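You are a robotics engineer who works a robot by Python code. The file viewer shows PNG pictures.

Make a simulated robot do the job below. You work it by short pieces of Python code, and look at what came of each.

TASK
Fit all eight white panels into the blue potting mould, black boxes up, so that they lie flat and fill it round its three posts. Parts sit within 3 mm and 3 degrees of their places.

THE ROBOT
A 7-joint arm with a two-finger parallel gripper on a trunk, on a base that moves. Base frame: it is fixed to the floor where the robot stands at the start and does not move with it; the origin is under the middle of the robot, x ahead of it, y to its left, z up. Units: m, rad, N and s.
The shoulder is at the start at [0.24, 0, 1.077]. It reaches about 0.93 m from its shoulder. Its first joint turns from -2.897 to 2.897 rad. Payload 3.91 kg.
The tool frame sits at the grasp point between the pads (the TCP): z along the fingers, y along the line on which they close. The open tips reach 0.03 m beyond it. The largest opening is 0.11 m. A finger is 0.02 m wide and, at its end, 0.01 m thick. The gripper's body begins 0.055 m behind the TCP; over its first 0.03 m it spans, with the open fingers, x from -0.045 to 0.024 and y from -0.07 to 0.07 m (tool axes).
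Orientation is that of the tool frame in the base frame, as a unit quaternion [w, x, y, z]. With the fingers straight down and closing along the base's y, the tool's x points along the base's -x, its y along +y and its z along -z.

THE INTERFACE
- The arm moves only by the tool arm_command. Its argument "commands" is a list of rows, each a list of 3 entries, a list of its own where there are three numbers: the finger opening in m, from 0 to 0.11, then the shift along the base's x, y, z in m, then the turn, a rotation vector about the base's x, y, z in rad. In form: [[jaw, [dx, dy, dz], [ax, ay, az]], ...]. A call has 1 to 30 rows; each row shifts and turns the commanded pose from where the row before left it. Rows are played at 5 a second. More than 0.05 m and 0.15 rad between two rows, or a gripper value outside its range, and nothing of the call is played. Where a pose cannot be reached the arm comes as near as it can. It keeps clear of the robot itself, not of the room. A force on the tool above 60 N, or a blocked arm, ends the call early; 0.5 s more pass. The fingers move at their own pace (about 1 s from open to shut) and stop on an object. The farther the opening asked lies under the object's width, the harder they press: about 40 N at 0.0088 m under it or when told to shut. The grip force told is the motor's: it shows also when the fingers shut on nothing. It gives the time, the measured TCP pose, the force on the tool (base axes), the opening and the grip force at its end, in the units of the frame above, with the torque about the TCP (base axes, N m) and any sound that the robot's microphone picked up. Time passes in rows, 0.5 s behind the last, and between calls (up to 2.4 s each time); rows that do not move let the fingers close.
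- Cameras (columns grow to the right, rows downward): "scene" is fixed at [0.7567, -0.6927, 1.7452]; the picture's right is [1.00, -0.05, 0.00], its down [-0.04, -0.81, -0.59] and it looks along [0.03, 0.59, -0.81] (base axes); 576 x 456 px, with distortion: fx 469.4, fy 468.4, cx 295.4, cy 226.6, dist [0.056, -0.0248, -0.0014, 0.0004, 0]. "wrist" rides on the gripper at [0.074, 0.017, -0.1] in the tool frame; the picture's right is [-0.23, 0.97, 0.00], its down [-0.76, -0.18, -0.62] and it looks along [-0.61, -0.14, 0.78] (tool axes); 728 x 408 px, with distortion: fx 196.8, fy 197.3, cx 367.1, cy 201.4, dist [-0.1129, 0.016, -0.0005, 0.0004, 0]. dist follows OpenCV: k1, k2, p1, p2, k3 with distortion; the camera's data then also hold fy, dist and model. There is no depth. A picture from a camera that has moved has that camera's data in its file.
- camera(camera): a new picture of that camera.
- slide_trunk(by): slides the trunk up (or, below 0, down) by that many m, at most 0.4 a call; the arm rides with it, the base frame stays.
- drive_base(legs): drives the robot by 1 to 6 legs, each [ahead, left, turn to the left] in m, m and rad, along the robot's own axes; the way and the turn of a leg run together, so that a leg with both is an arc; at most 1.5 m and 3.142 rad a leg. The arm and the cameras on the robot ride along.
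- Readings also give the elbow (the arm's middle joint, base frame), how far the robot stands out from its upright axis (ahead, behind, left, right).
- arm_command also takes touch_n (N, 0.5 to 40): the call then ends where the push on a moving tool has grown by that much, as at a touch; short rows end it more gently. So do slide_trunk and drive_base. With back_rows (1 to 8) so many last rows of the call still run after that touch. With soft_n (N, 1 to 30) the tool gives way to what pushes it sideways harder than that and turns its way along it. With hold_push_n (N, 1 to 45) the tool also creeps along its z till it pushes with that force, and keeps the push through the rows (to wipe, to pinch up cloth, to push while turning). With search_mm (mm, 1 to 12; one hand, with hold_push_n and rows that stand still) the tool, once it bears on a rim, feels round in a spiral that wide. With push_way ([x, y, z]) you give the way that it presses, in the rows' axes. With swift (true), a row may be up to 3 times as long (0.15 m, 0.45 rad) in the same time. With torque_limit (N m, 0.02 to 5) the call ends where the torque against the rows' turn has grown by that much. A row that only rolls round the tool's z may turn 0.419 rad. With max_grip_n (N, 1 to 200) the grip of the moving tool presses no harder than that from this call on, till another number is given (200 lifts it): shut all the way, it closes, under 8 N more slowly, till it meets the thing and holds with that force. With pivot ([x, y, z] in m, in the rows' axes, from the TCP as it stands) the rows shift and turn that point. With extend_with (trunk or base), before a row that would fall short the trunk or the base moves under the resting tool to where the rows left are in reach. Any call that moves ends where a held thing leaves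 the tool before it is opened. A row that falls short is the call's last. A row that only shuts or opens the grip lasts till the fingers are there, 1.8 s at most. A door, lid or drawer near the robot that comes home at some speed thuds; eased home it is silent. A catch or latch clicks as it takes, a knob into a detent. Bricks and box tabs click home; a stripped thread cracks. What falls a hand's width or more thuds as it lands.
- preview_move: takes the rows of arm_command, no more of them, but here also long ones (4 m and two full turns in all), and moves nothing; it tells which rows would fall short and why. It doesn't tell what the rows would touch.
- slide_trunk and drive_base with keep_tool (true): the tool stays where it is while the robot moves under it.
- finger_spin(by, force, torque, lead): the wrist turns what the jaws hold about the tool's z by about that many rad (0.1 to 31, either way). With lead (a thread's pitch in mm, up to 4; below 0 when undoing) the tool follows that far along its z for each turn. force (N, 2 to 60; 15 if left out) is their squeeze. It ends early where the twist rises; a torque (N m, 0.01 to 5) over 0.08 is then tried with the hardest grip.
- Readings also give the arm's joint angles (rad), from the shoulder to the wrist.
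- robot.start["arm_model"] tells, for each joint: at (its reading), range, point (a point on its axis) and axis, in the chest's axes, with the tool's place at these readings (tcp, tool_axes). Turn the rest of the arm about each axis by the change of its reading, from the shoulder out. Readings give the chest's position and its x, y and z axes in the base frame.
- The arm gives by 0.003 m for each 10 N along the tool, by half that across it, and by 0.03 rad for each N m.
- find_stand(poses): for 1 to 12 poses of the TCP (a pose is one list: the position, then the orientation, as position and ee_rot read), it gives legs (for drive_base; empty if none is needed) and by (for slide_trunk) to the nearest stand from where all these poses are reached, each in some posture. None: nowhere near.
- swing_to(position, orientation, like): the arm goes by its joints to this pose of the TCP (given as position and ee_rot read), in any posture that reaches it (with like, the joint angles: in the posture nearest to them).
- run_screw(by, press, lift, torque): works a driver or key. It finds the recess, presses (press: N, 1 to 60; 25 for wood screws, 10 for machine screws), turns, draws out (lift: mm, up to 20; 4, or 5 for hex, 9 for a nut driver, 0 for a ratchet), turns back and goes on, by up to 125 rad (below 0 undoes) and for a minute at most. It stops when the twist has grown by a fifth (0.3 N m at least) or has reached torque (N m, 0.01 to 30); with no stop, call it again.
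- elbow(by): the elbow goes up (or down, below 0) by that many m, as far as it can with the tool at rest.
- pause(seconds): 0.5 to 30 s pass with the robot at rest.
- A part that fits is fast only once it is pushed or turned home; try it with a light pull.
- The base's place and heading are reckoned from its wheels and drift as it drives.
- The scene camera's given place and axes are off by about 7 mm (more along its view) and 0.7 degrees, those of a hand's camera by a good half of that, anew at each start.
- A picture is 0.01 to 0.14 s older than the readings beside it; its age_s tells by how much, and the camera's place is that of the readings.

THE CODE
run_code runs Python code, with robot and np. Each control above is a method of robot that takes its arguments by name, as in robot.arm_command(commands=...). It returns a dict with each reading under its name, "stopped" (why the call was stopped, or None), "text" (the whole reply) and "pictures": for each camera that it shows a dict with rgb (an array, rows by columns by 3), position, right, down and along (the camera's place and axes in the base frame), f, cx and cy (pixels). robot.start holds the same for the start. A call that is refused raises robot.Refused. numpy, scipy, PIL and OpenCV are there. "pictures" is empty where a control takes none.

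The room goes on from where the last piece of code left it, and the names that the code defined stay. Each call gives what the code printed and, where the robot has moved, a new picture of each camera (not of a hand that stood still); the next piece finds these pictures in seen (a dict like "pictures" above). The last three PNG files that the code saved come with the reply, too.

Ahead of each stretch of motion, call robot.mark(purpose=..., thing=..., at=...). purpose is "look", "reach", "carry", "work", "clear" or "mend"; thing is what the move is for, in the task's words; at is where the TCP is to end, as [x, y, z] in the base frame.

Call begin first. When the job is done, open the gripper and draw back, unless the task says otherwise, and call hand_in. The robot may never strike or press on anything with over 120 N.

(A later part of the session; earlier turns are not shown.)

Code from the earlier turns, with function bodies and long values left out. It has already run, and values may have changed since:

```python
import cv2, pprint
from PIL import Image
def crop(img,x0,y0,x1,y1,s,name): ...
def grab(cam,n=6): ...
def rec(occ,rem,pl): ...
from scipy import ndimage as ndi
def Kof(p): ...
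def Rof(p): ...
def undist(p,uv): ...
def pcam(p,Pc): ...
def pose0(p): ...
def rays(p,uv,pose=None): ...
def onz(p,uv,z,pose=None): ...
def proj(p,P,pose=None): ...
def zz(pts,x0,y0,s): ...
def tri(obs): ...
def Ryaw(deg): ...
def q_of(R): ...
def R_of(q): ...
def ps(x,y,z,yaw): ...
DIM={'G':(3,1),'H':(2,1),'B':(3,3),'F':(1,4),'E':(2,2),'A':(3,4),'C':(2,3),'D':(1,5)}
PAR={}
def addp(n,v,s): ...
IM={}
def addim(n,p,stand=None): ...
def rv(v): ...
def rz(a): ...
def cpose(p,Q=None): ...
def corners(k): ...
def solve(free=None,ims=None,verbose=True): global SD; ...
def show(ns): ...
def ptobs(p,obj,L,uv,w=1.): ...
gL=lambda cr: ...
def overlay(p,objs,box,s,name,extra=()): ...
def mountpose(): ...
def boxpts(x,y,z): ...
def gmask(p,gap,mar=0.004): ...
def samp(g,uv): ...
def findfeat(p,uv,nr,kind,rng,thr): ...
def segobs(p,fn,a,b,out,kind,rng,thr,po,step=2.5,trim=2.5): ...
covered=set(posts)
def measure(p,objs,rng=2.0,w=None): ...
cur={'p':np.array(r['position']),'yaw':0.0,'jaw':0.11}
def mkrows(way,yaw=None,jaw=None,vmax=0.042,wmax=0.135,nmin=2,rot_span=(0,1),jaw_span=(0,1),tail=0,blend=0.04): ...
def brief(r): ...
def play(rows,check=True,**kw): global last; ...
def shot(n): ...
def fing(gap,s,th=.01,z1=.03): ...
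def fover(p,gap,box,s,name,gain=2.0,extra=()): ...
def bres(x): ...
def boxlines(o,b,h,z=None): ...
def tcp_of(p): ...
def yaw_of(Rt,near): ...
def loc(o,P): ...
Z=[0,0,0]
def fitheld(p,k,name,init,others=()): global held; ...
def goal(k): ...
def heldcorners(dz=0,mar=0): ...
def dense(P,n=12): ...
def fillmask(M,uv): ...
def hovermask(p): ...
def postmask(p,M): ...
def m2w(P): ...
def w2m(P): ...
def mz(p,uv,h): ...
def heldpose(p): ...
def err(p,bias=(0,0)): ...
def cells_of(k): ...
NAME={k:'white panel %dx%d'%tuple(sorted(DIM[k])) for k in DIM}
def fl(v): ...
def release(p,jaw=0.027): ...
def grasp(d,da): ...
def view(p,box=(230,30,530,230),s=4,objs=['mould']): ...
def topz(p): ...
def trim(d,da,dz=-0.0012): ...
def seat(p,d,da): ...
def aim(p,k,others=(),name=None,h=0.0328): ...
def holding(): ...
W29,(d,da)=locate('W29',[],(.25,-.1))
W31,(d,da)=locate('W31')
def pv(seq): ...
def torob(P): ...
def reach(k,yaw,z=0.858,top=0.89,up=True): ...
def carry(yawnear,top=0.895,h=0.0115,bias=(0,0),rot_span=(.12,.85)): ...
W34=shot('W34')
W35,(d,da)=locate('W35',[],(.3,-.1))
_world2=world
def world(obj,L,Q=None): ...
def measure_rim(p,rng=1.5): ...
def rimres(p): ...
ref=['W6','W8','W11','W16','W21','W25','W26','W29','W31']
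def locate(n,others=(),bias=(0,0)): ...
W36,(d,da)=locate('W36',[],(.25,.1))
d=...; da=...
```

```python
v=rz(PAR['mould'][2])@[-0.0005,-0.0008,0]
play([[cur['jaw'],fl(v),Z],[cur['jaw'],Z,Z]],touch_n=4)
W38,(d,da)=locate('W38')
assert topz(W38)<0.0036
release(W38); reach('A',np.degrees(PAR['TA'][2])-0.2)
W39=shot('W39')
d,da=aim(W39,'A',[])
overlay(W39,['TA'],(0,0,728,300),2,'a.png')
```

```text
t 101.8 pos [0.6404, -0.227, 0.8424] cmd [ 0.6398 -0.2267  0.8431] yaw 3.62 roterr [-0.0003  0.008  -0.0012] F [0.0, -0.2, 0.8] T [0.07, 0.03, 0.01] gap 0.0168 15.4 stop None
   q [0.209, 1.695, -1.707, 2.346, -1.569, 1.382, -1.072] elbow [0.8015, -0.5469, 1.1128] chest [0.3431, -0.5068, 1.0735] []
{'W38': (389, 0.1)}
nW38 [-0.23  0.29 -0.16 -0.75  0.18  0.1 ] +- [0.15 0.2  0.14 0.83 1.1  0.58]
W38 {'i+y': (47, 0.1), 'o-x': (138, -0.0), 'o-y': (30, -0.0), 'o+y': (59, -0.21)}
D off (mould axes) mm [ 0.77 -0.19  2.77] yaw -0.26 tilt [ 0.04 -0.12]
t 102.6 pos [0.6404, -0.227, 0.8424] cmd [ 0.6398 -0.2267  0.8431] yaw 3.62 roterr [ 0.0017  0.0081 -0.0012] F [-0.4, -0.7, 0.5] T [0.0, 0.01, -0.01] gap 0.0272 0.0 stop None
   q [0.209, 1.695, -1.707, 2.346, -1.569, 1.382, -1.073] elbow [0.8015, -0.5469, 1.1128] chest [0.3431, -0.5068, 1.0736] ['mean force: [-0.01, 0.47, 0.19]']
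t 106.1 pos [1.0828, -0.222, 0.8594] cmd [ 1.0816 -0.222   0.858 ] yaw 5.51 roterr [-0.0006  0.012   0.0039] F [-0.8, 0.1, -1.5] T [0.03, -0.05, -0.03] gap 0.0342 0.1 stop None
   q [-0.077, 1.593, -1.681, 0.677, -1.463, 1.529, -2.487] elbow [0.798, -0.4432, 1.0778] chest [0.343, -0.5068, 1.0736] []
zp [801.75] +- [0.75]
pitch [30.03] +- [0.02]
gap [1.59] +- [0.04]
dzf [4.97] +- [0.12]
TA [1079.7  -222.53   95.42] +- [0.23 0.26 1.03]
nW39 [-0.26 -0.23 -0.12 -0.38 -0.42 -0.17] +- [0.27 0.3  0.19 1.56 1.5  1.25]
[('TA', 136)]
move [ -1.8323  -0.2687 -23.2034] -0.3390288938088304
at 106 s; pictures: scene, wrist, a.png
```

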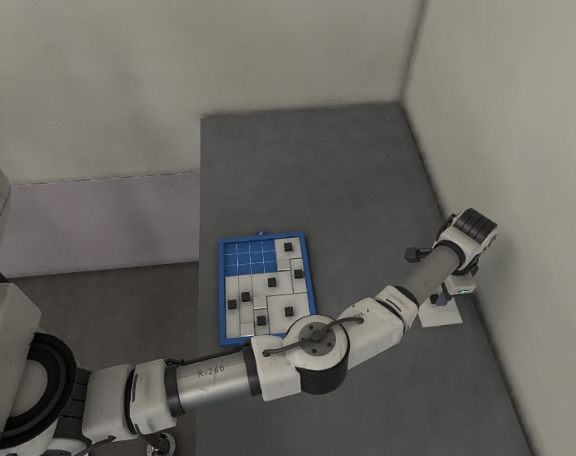

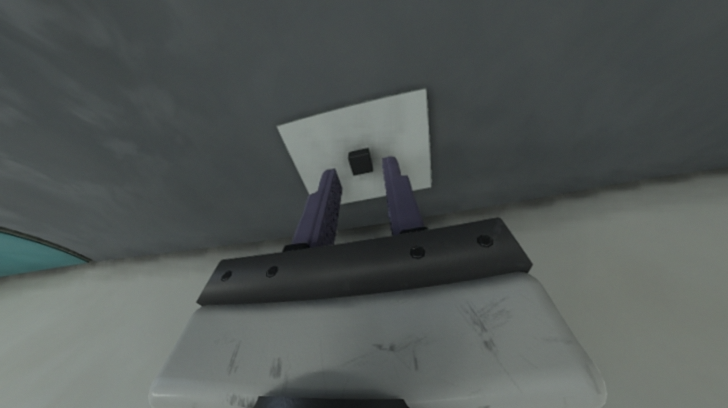

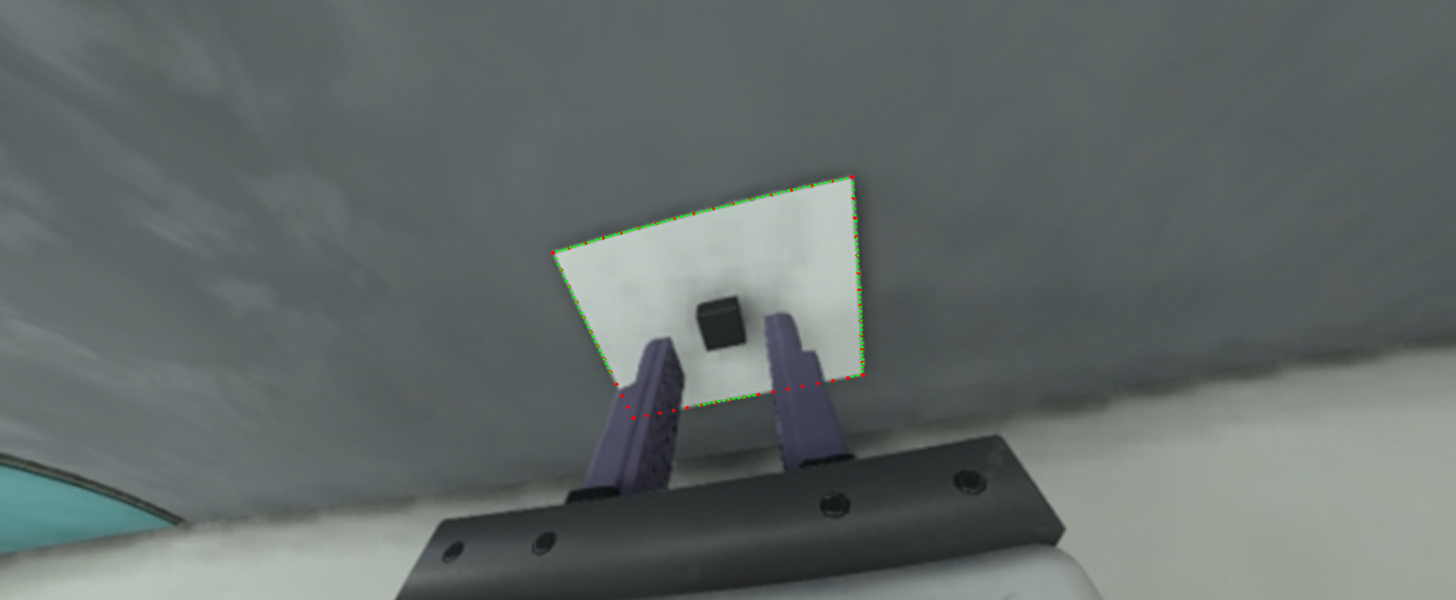

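```python
grasp(d*[.7,.7,1],da*.3); assert holding()
W40=shot('W40'); fitheld(W40,'A','TA2',PAR['TA'],[])
overlay(W40,['TA2'],(250,70,470,225),5,'b.png')
carry(-86,bias=(.2,-.4),h=0.012,rot_span=(.2,.85)); assert holding()
W41,(d,da)=locate('W41',[],(.2,-.4)); view(W41,(210,30,570,250))
```

```text
t 108.5 pos [1.0811, -0.2229, 0.8337] cmd [ 1.0804 -0.2222  0.8348] yaw 5.41 roterr [ 0.0014  0.0121 -0.0044] F [0.8, 0.9, -0.7] T [-0.01, -0.04, -0.02] gap 0.0172 14.8 stop None
   q [-0.07, 1.562, -1.693, 0.691, -1.475, 1.496, -2.471] elbow [0.8005, -0.4458, 1.0675] chest [0.3431, -0.5068, 1.0736] ['mean force: [-0.35, 0.16, -0.2]']
{'W40': (154, 0.1)}
in tool [-0.5075  0.3227 32.407 ] [-179.9683    0.6282 -179.8544]
t 113.2 pos [0.6756, -0.1031, 0.8496] cmd [ 0.6757 -0.1032  0.8511] yaw -85.72 roterr [0.0084 0.0031 0.0031] F [-0.2, -0.4, -0.7] T [0.01, 0.05, 0.0] gap 0.0171 14.8 stop None
   q [-0.091, 1.751, -1.745, 1.939, -1.463, 1.337, 0.358] elbow [0.7897, -0.4371, 1.1297] chest [0.3431, -0.5068, 1.0734] ['mean force: [-0.43, -0.08, -0.58]']
{'W41': (194, 0.1)}
nW41 [-0.24 -0.03 -0.43  0.23  1.19 -0.56] +- [0.3  0.19 0.13 1.4  1.35 0.76]
W41 {'o-x': (41, -0.02), 'o+x': (58, -0.0), 'o+y': (95, 0.01)}
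A off (mould axes) mm [ 0.59 -0.18 11.24] yaw 0.11 tilt [ 0.36 -0.11]
at 113 s; pictures: scene, wrist, b.png, a.png
```

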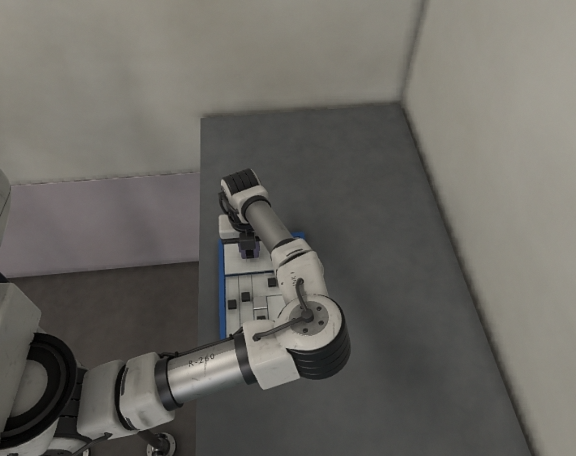

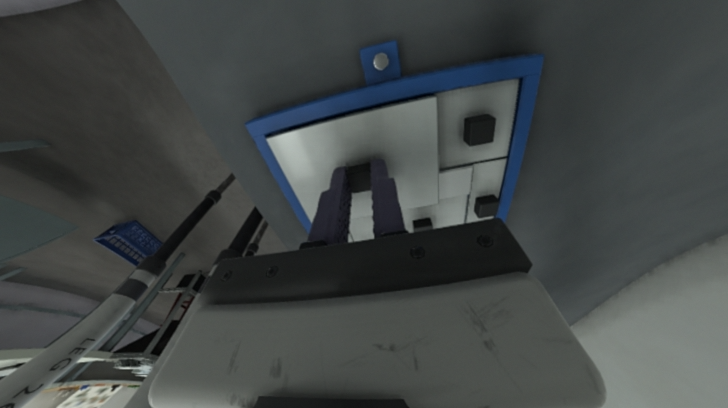

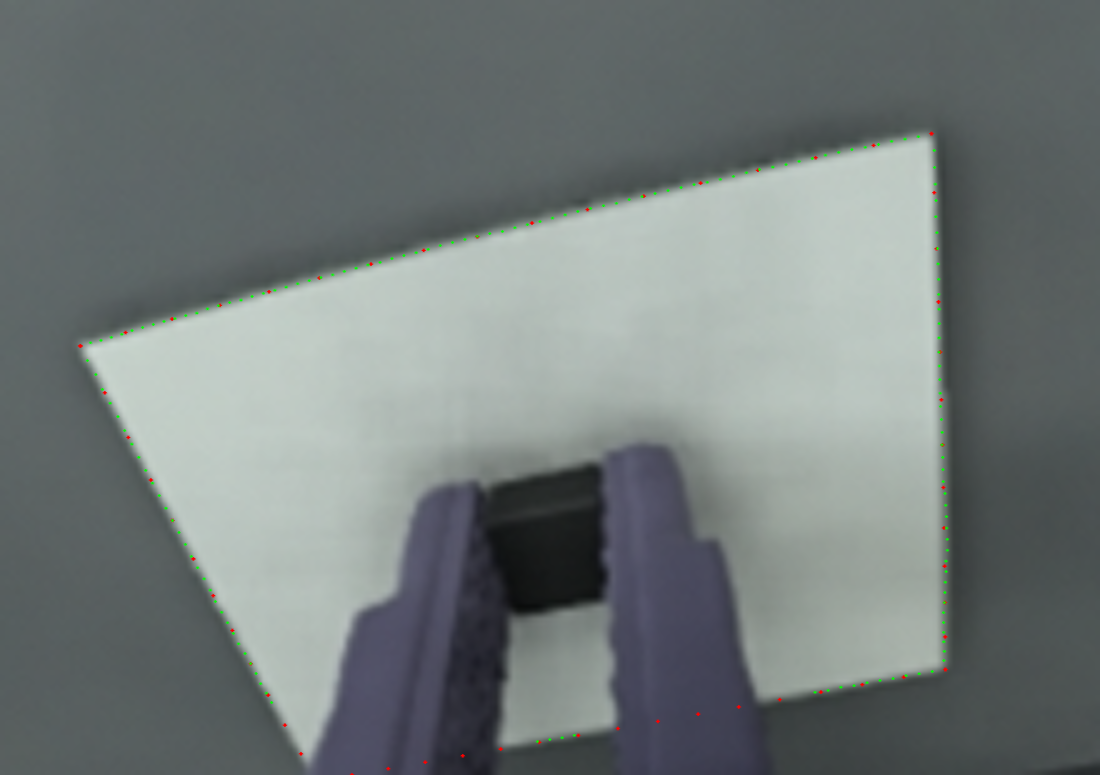

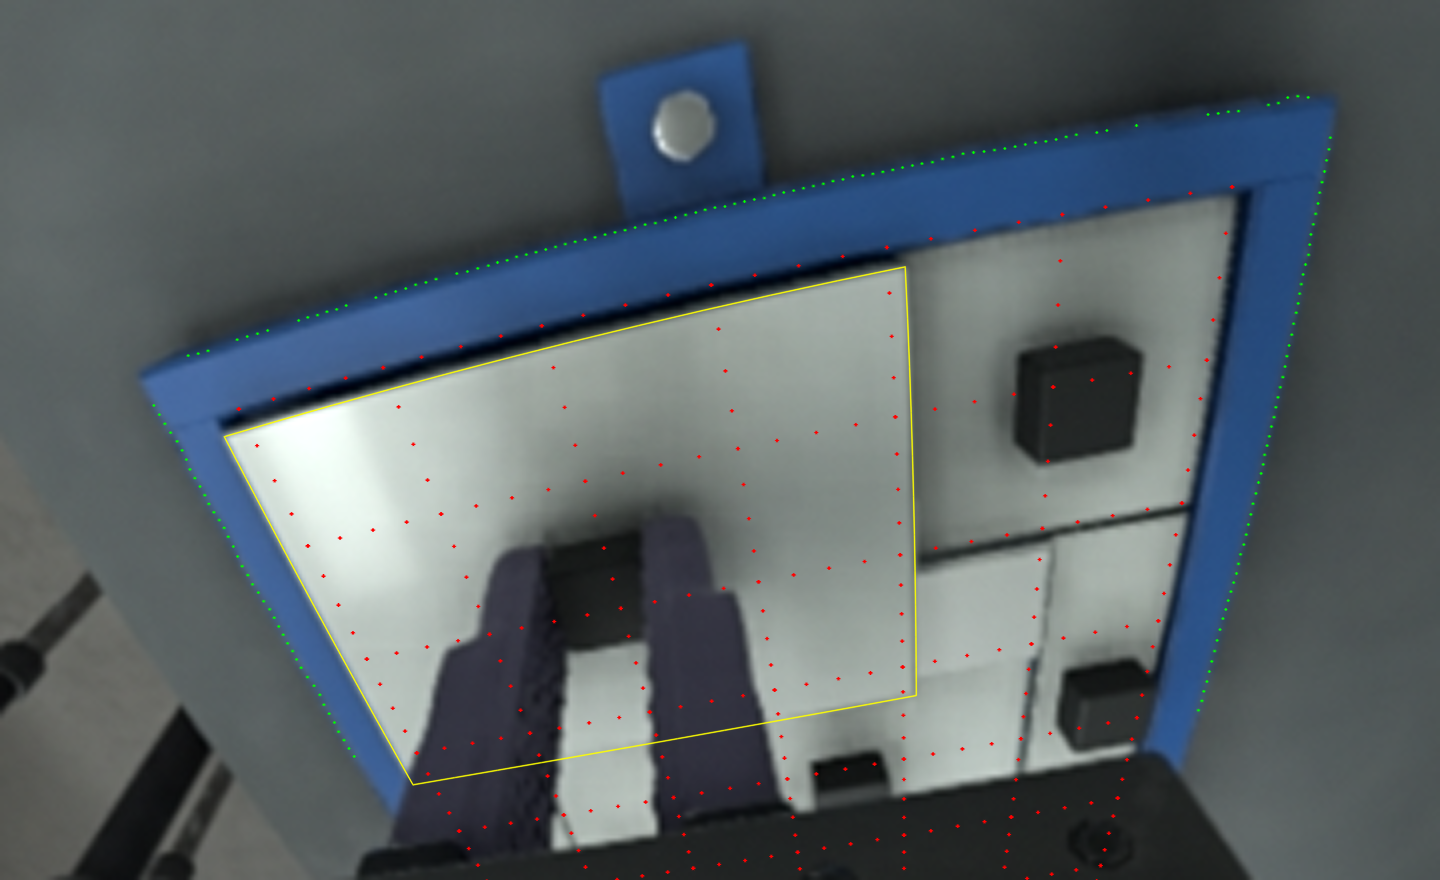

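```python
R,t=cpose(W41); print(w2m(t))
sq=np.array([(-1,1),(1,1),(1,-1),(-1,-1)])
ex=[m2w(dense(np.c_[sq*[.102,.132],np.full(4,z)],40)) for z in (.0057,-.008)]+[m2w(dense(np.c_[sq*[.09,.12],np.full(4,.0057)],40))]
overlay(W41,[],(235,85,335,160),12,'a.png',ex)
crop(W41['img']*1.8,235,85,335,160,12,'b.png')
overlay(W41,[],(420,40,560,115),9,'c.png',ex)
ys=np.arange(.116,.138,.0005)
for x in (-.07,-.04,.0,.045,.07):
    uv=proj(W41,m2w(np.c_[np.full(len(ys),x),ys,np.full(len(ys),.0057)]),cpose(W41))
    print(x,ndi.map_coordinates(W41['img'][...,2],[uv[:,1],uv[:,0]],order=3).astype(int).tolist())
print((ys*1000).round(1).tolist())
```

```text
[[-0.0076  0.1493  0.1444]]
-0.07 [196, 192, 171, 133, 87, 48, 24, 14, 17, 33, 57, 87, 105, 108, 108, 109, 110, 111, 113, 114, 114, 115, 115, 116, 116, 116, 116, 116, 117, 114, 107, 95, 84, 73, 62, 54, 48, 44, 43, 42, 42, 43, 46, 49, 51]
-0.04 [137, 133, 119, 94, 65, 40, 22, 13, 18, 32, 54, 79, 95, 98, 99, 101, 103, 105, 106, 106, 107, 107, 108, 108, 109, 109, 109, 110, 111, 110, 101, 91, 82, 71, 59, 50, 45, 41, 40, 41, 42, 44, 47, 49, 51]
0.0 [123, 121, 113, 89, 63, 46, 28, 14, 14, 28, 46, 66, 79, 85, 88, 89, 90, 92, 94, 95, 97, 98, 99, 99, 99, 99, 99, 99, 100, 99, 96, 91, 83, 71, 58, 51, 53, 57, 60, 60, 61, 63, 64, 66, 67]
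0.045 [102, 100, 99, 98, 96, 96, 93, 85, 73, 67, 75, 87, 94, 98, 98, 98, 98, 98, 99, 99, 99, 99, 99, 99, 98, 99, 99, 98, 98, 97, 92, 86, 78, 67, 56, 48, 42, 37, 36, 36, 38, 40, 42, 43, 45]
0.07 [91, 89, 87, 84, 82, 81, 83, 80, 70, 66, 73, 82, 86, 87, 87, 87, 87, 87, 87, 87, 87, 86, 86, 86, 86, 86, 86, 87, 87, 85, 82, 79, 74, 67, 58, 51, 39, 30, 27, 27, 27, 28, 30, 31, 32]
[116.0, 116.5, 117.0, 117.5, 118.0, 118.5, 119.0, 119.5, 120.0, 120.5, 121.0, 121.5, 122.0, 122.5, 123.0, 123.5, 124.0, 124.5, 125.0, 125.5, 126.0, 126.5, 127.0, 127.5, 128.0, 128.5, 129.0, 129.5, 130.0, 130.5, 131.0, 131.5, 132.0, 132.5, 133.0, 133.5, 134.0, 134.5, 135.0, 135.5, 136.0, 136.5, 137.0, 137.5, 138.0]
at 113 s; pictures: a.png, b.png, c.png
```

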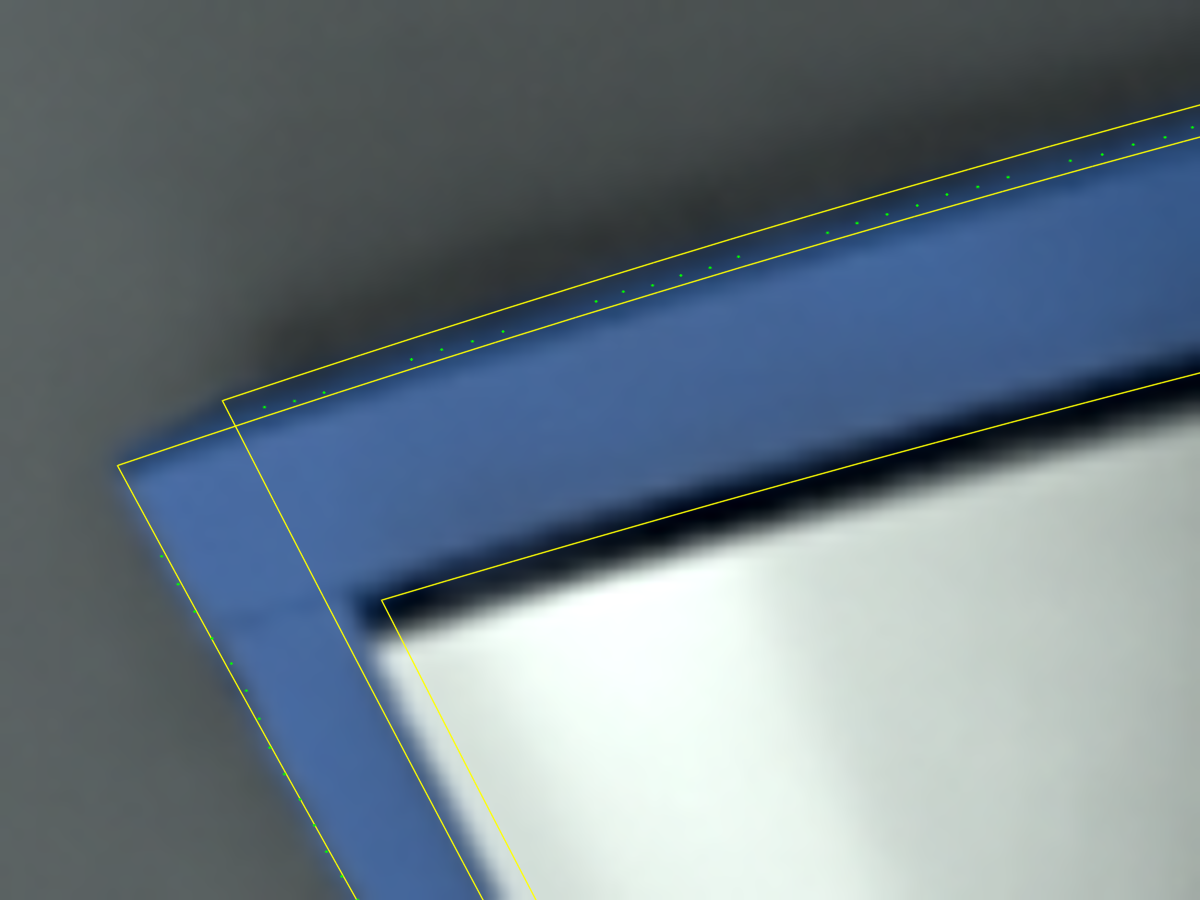

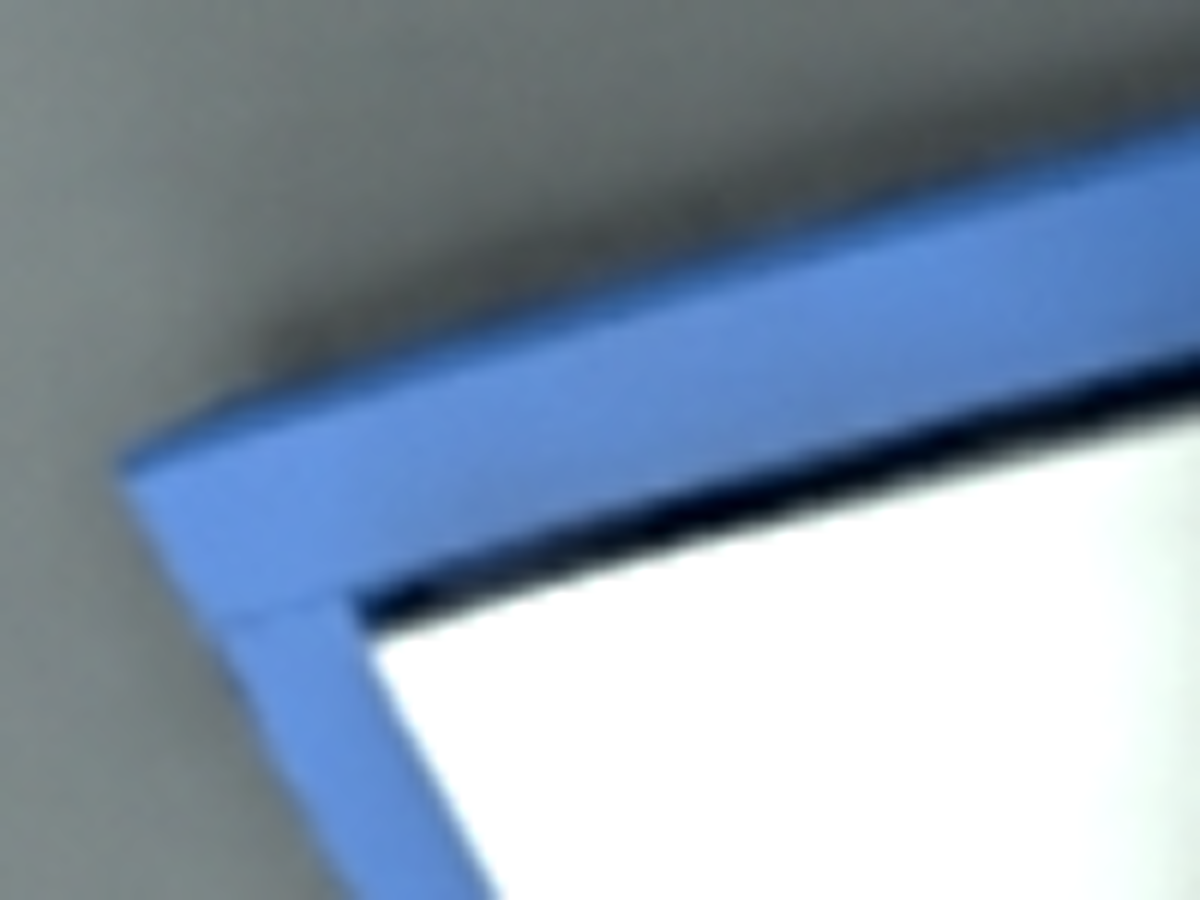

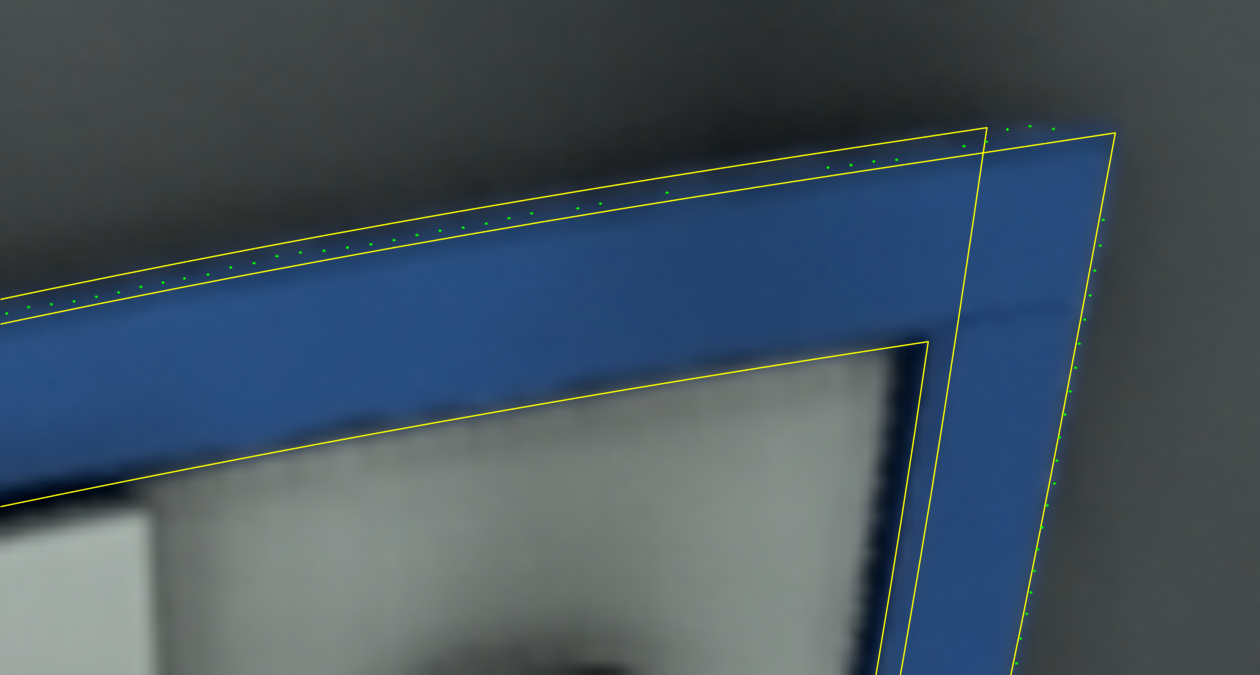

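```python
def seam(p,x,y0,ax=1,z=.003):
    ys=np.arange(-.003,.003,.00005)+y0; out=[]
    for xx in x:
        P=np.c_[np.full(len(ys),xx),ys,np.full(len(ys),z)]
        if ax==0: P=P[:,[1,0,2]]
        uv=proj(p,m2w(P),cpose(p)); v=ndi.map_coordinates(p['img'][...,1],[uv[:,1],uv[:,0]],order=3)
        w=np.clip((min(v[0],v[-1])+v.min())/2-v,0,None); out.append((w*ys).sum()/max(w.sum(),1e-9))
    return np.round(np.array(out)*1000,2)
for p in (W29,W31,W41): print(p['name'],seam(p,[.066,.072,.078,.084],.06))
```

```text
W29 [60.23 60.24 60.22 60.18]
W31 [60.31 60.19 60.27 60.24]
W41 [60.43 60.4  60.31 60.37]
at 113 s; pictures: none, as the robot has not moved
```

```python
v=rz(PAR['mould'][2])@[-0.0006,0,0]
seat(W41,v,da*.5); W42,(d,da)=locate('W42'); print(seam(W42,[.066,.072,.078,.084],.06)); view(W42,(210,30,570,250),objs=[])
```

```text
t 115.4 pos [0.6759, -0.1031, 0.8426] cmd [ 0.6759 -0.1031  0.8426] yaw -85.77 roterr [ 0.0114 -0.0024  0.0012] F [-0.4, 0.2, 0.3] T [0.03, -0.04, -0.02] gap 0.0171 14.4 stop stopped in row 7: the force on the tool changed by as much as was asked; the commanded pose now lies on the row's line, as far along as the tool got
   q [-0.093, 1.742, -1.761, 1.943, -1.484, 1.323, 0.368] elbow [0.7919, -0.4372, 1.1283] chest [0.3431, -0.5068, 1.0734] ['mean force: [0.0, 0.31, 1.29]']
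{'W42': (198, 0.1)}
nW42 [ 0.21 -0.65 -0.67 -0.96 -0.67  0.53] +- [0.29 0.18 0.12 1.4  1.36 0.71]
W42 {'o-x': (41, -0.09), 'o+x': (57, -0.0), 'o+y': (99, -0.0)}
A off (mould axes) mm [ 0.39 -0.56  2.92] yaw 0.06 tilt [ 0.   -0.05]
[60.37 60.22 60.22 60.23]
at 115 s; pictures: scene, wrist, a.png
```

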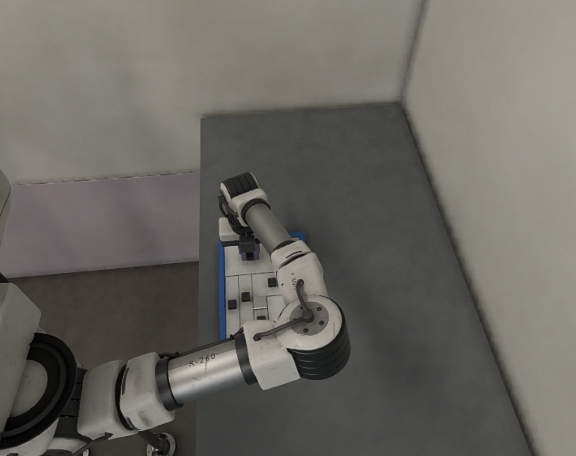

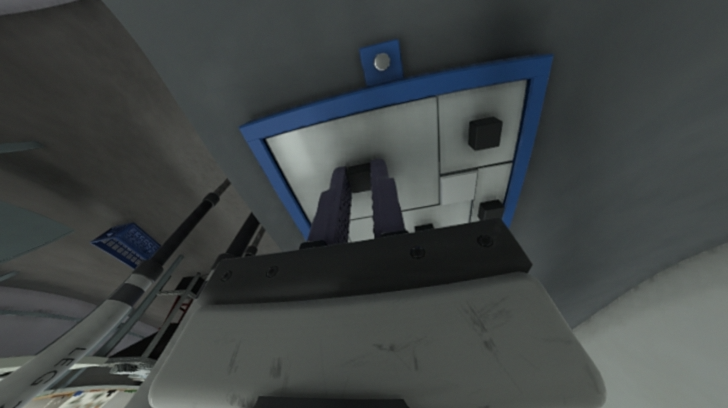

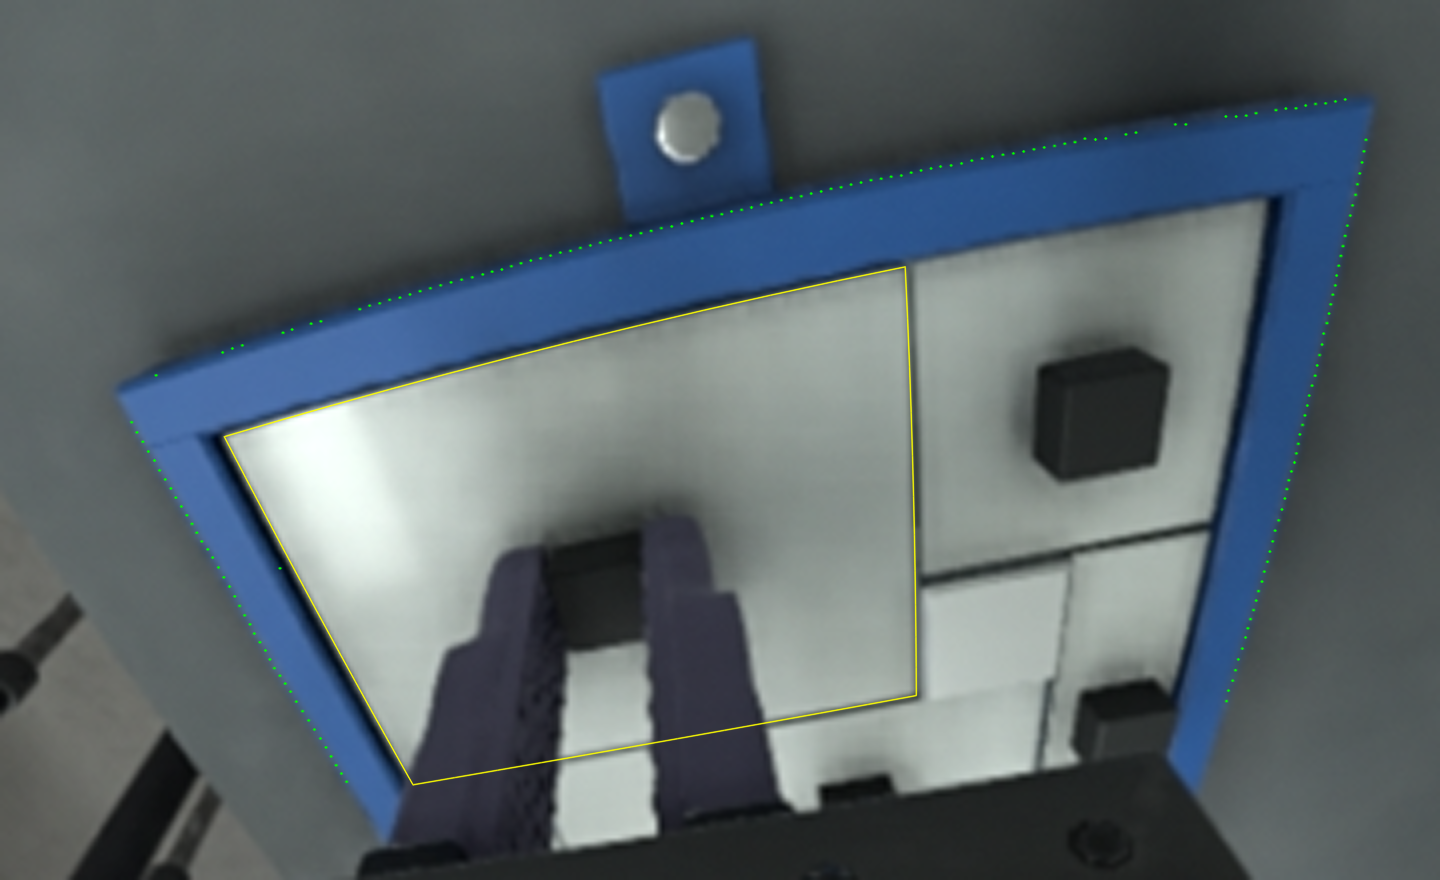

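```python
release(W42); a=cur['p'].copy()
robot.mark(purpose='clear',thing='blue potting mould',at=[0.70,-0.25,1.0])
play(mkrows([[a[0],a[1],0.91],[0.70,-0.25,1.0]],jaw=0.09,jaw_span=(.25,.7),tail=1))
W43=shot('W43'); W43['mask']=gmask(W43,.09,.004)
for rng in (2.5,1.5): measure_rim(W43,rng); solve(free=['nW43'],ims=['W43'])
xs=np.arange(-.112,.112,.00025); ys=np.arange(.142,-.142,-.00025); X,Y=np.meshgrid(xs,ys)
uv=proj(W43,m2w(np.c_[X.ravel(),Y.ravel(),np.full(X.size,.003)]),cpose(W43)).reshape(*X.shape,2).astype(np.float32)
top=np.clip(cv2.remap(W43['img'].astype(np.float32),uv[...,0],uv[...,1],cv2.INTER_CUBIC)*1.1,0,255).astype(np.uint8)
Image.fromarray(top).save('a.png')
t2=top.copy()
for k in DIM:
    cs=np.array(list(cells_of(k))); x0,x1=(cs[:,0].min()-3)*.03,(cs[:,0].max()-2)*.03; y0,y1=(4-cs[:,1].min())*.03,(3-cs[:,1].max())*.03
    f=lambda x,y:(int(round((x+.112)/.00025)),int(round((.142-y)/.00025)))
    cv2.rectangle(t2,f(x0,y0),f(x1,y1),(255,0,0),1)
Image.fromarray(t2).save('b.png')
```

```text
t 115.9 pos [0.6759, -0.103, 0.8426] cmd [ 0.6759 -0.1031  0.8426] yaw -85.77 roterr [ 0.0114 -0.0024  0.0012] F [0.1, -0.6, 0.8] T [0.02, -0.02, 0.0] gap 0.0273 0.1 stop None
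   q [-0.093, 1.742, -1.761, 1.943, -1.484, 1.323, 0.368] elbow [0.7919, -0.4372, 1.1283] chest [0.3431, -0.5068, 1.0734] ['mean force: [-0.02, 0.36, -0.03]']
t 118.0 pos [0.6996, -0.2489, 0.9993] cmd [ 0.7  -0.25  1.  ] yaw -85.77 roterr [ 0.0101 -0.0039  0.0012] F [-0.5, -0.4, 1.5] T [0.0, -0.02, -0.03] gap 0.0893 0.1 stop None
   q [0.41, 1.92, -1.347, 2.218, -1.166, 1.524, 0.197] elbow [0.7647, -0.6078, 1.2049] chest [0.3431, -0.5067, 1.0734] []
{'W43': (150, 0.18)}
{'W43': (150, 0.19)}
at 118 s; pictures: scene, wrist, a.png, b.png
```

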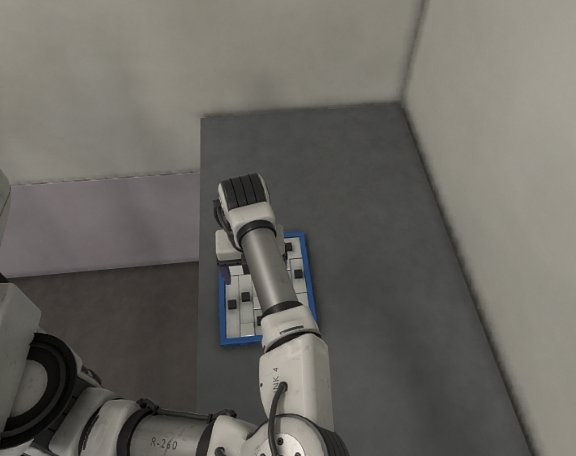

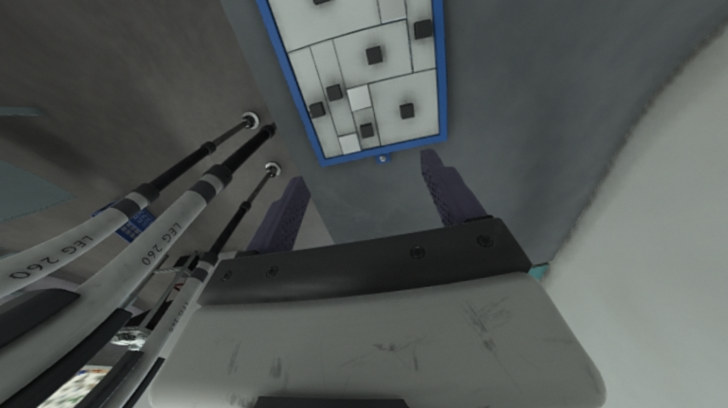

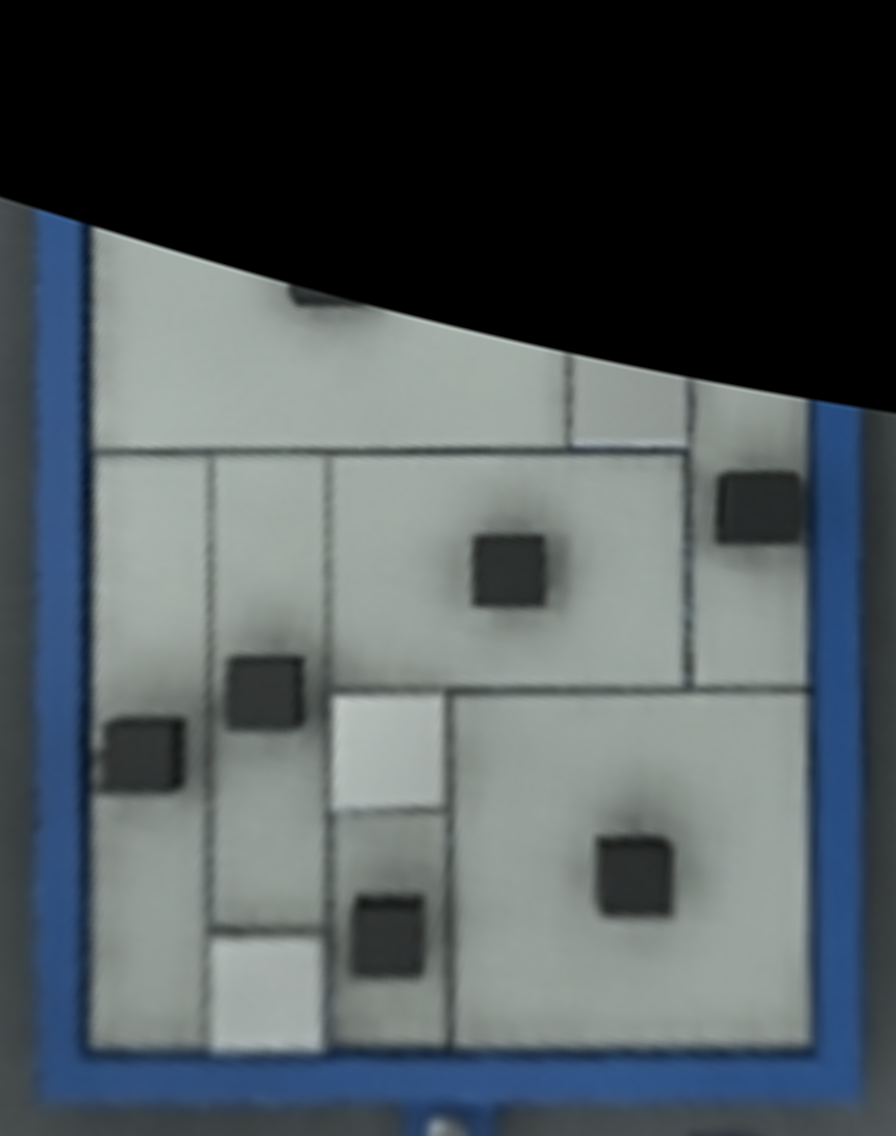

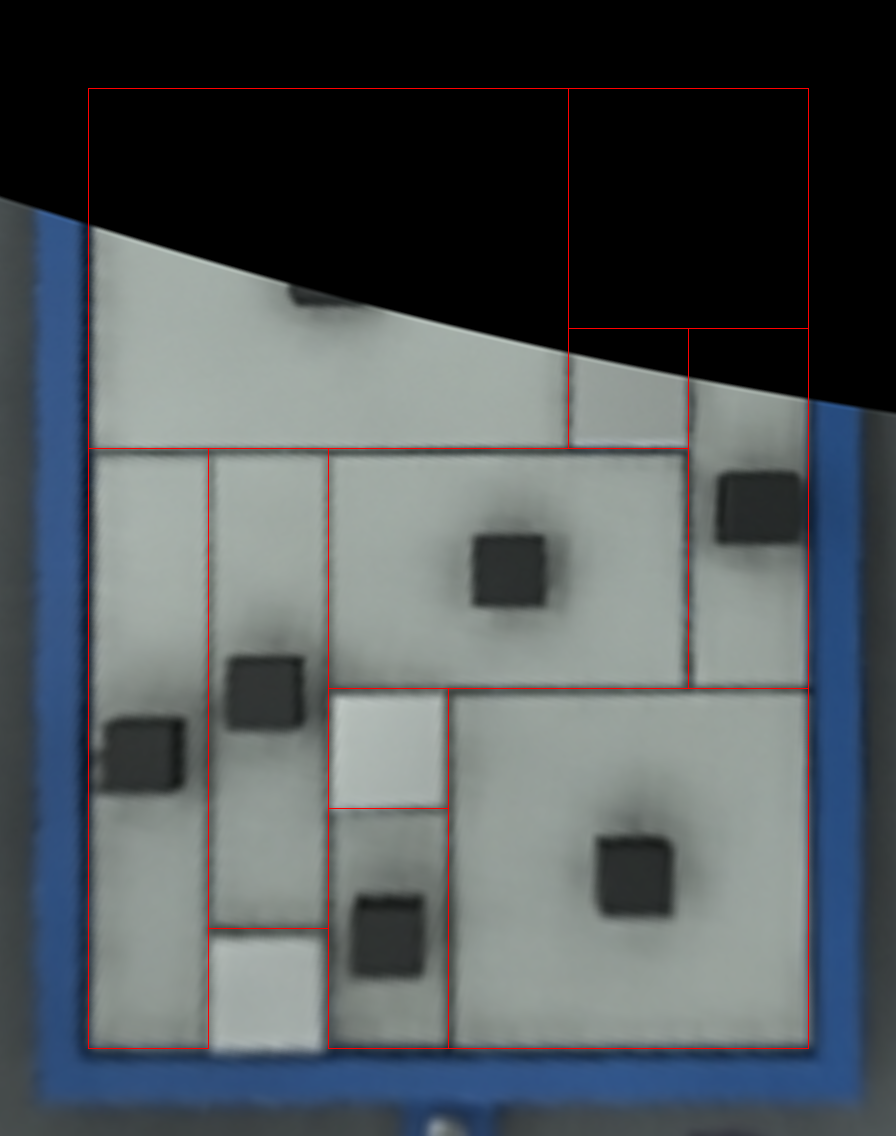

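Request:
hand_in()

```text
Handed in.
```

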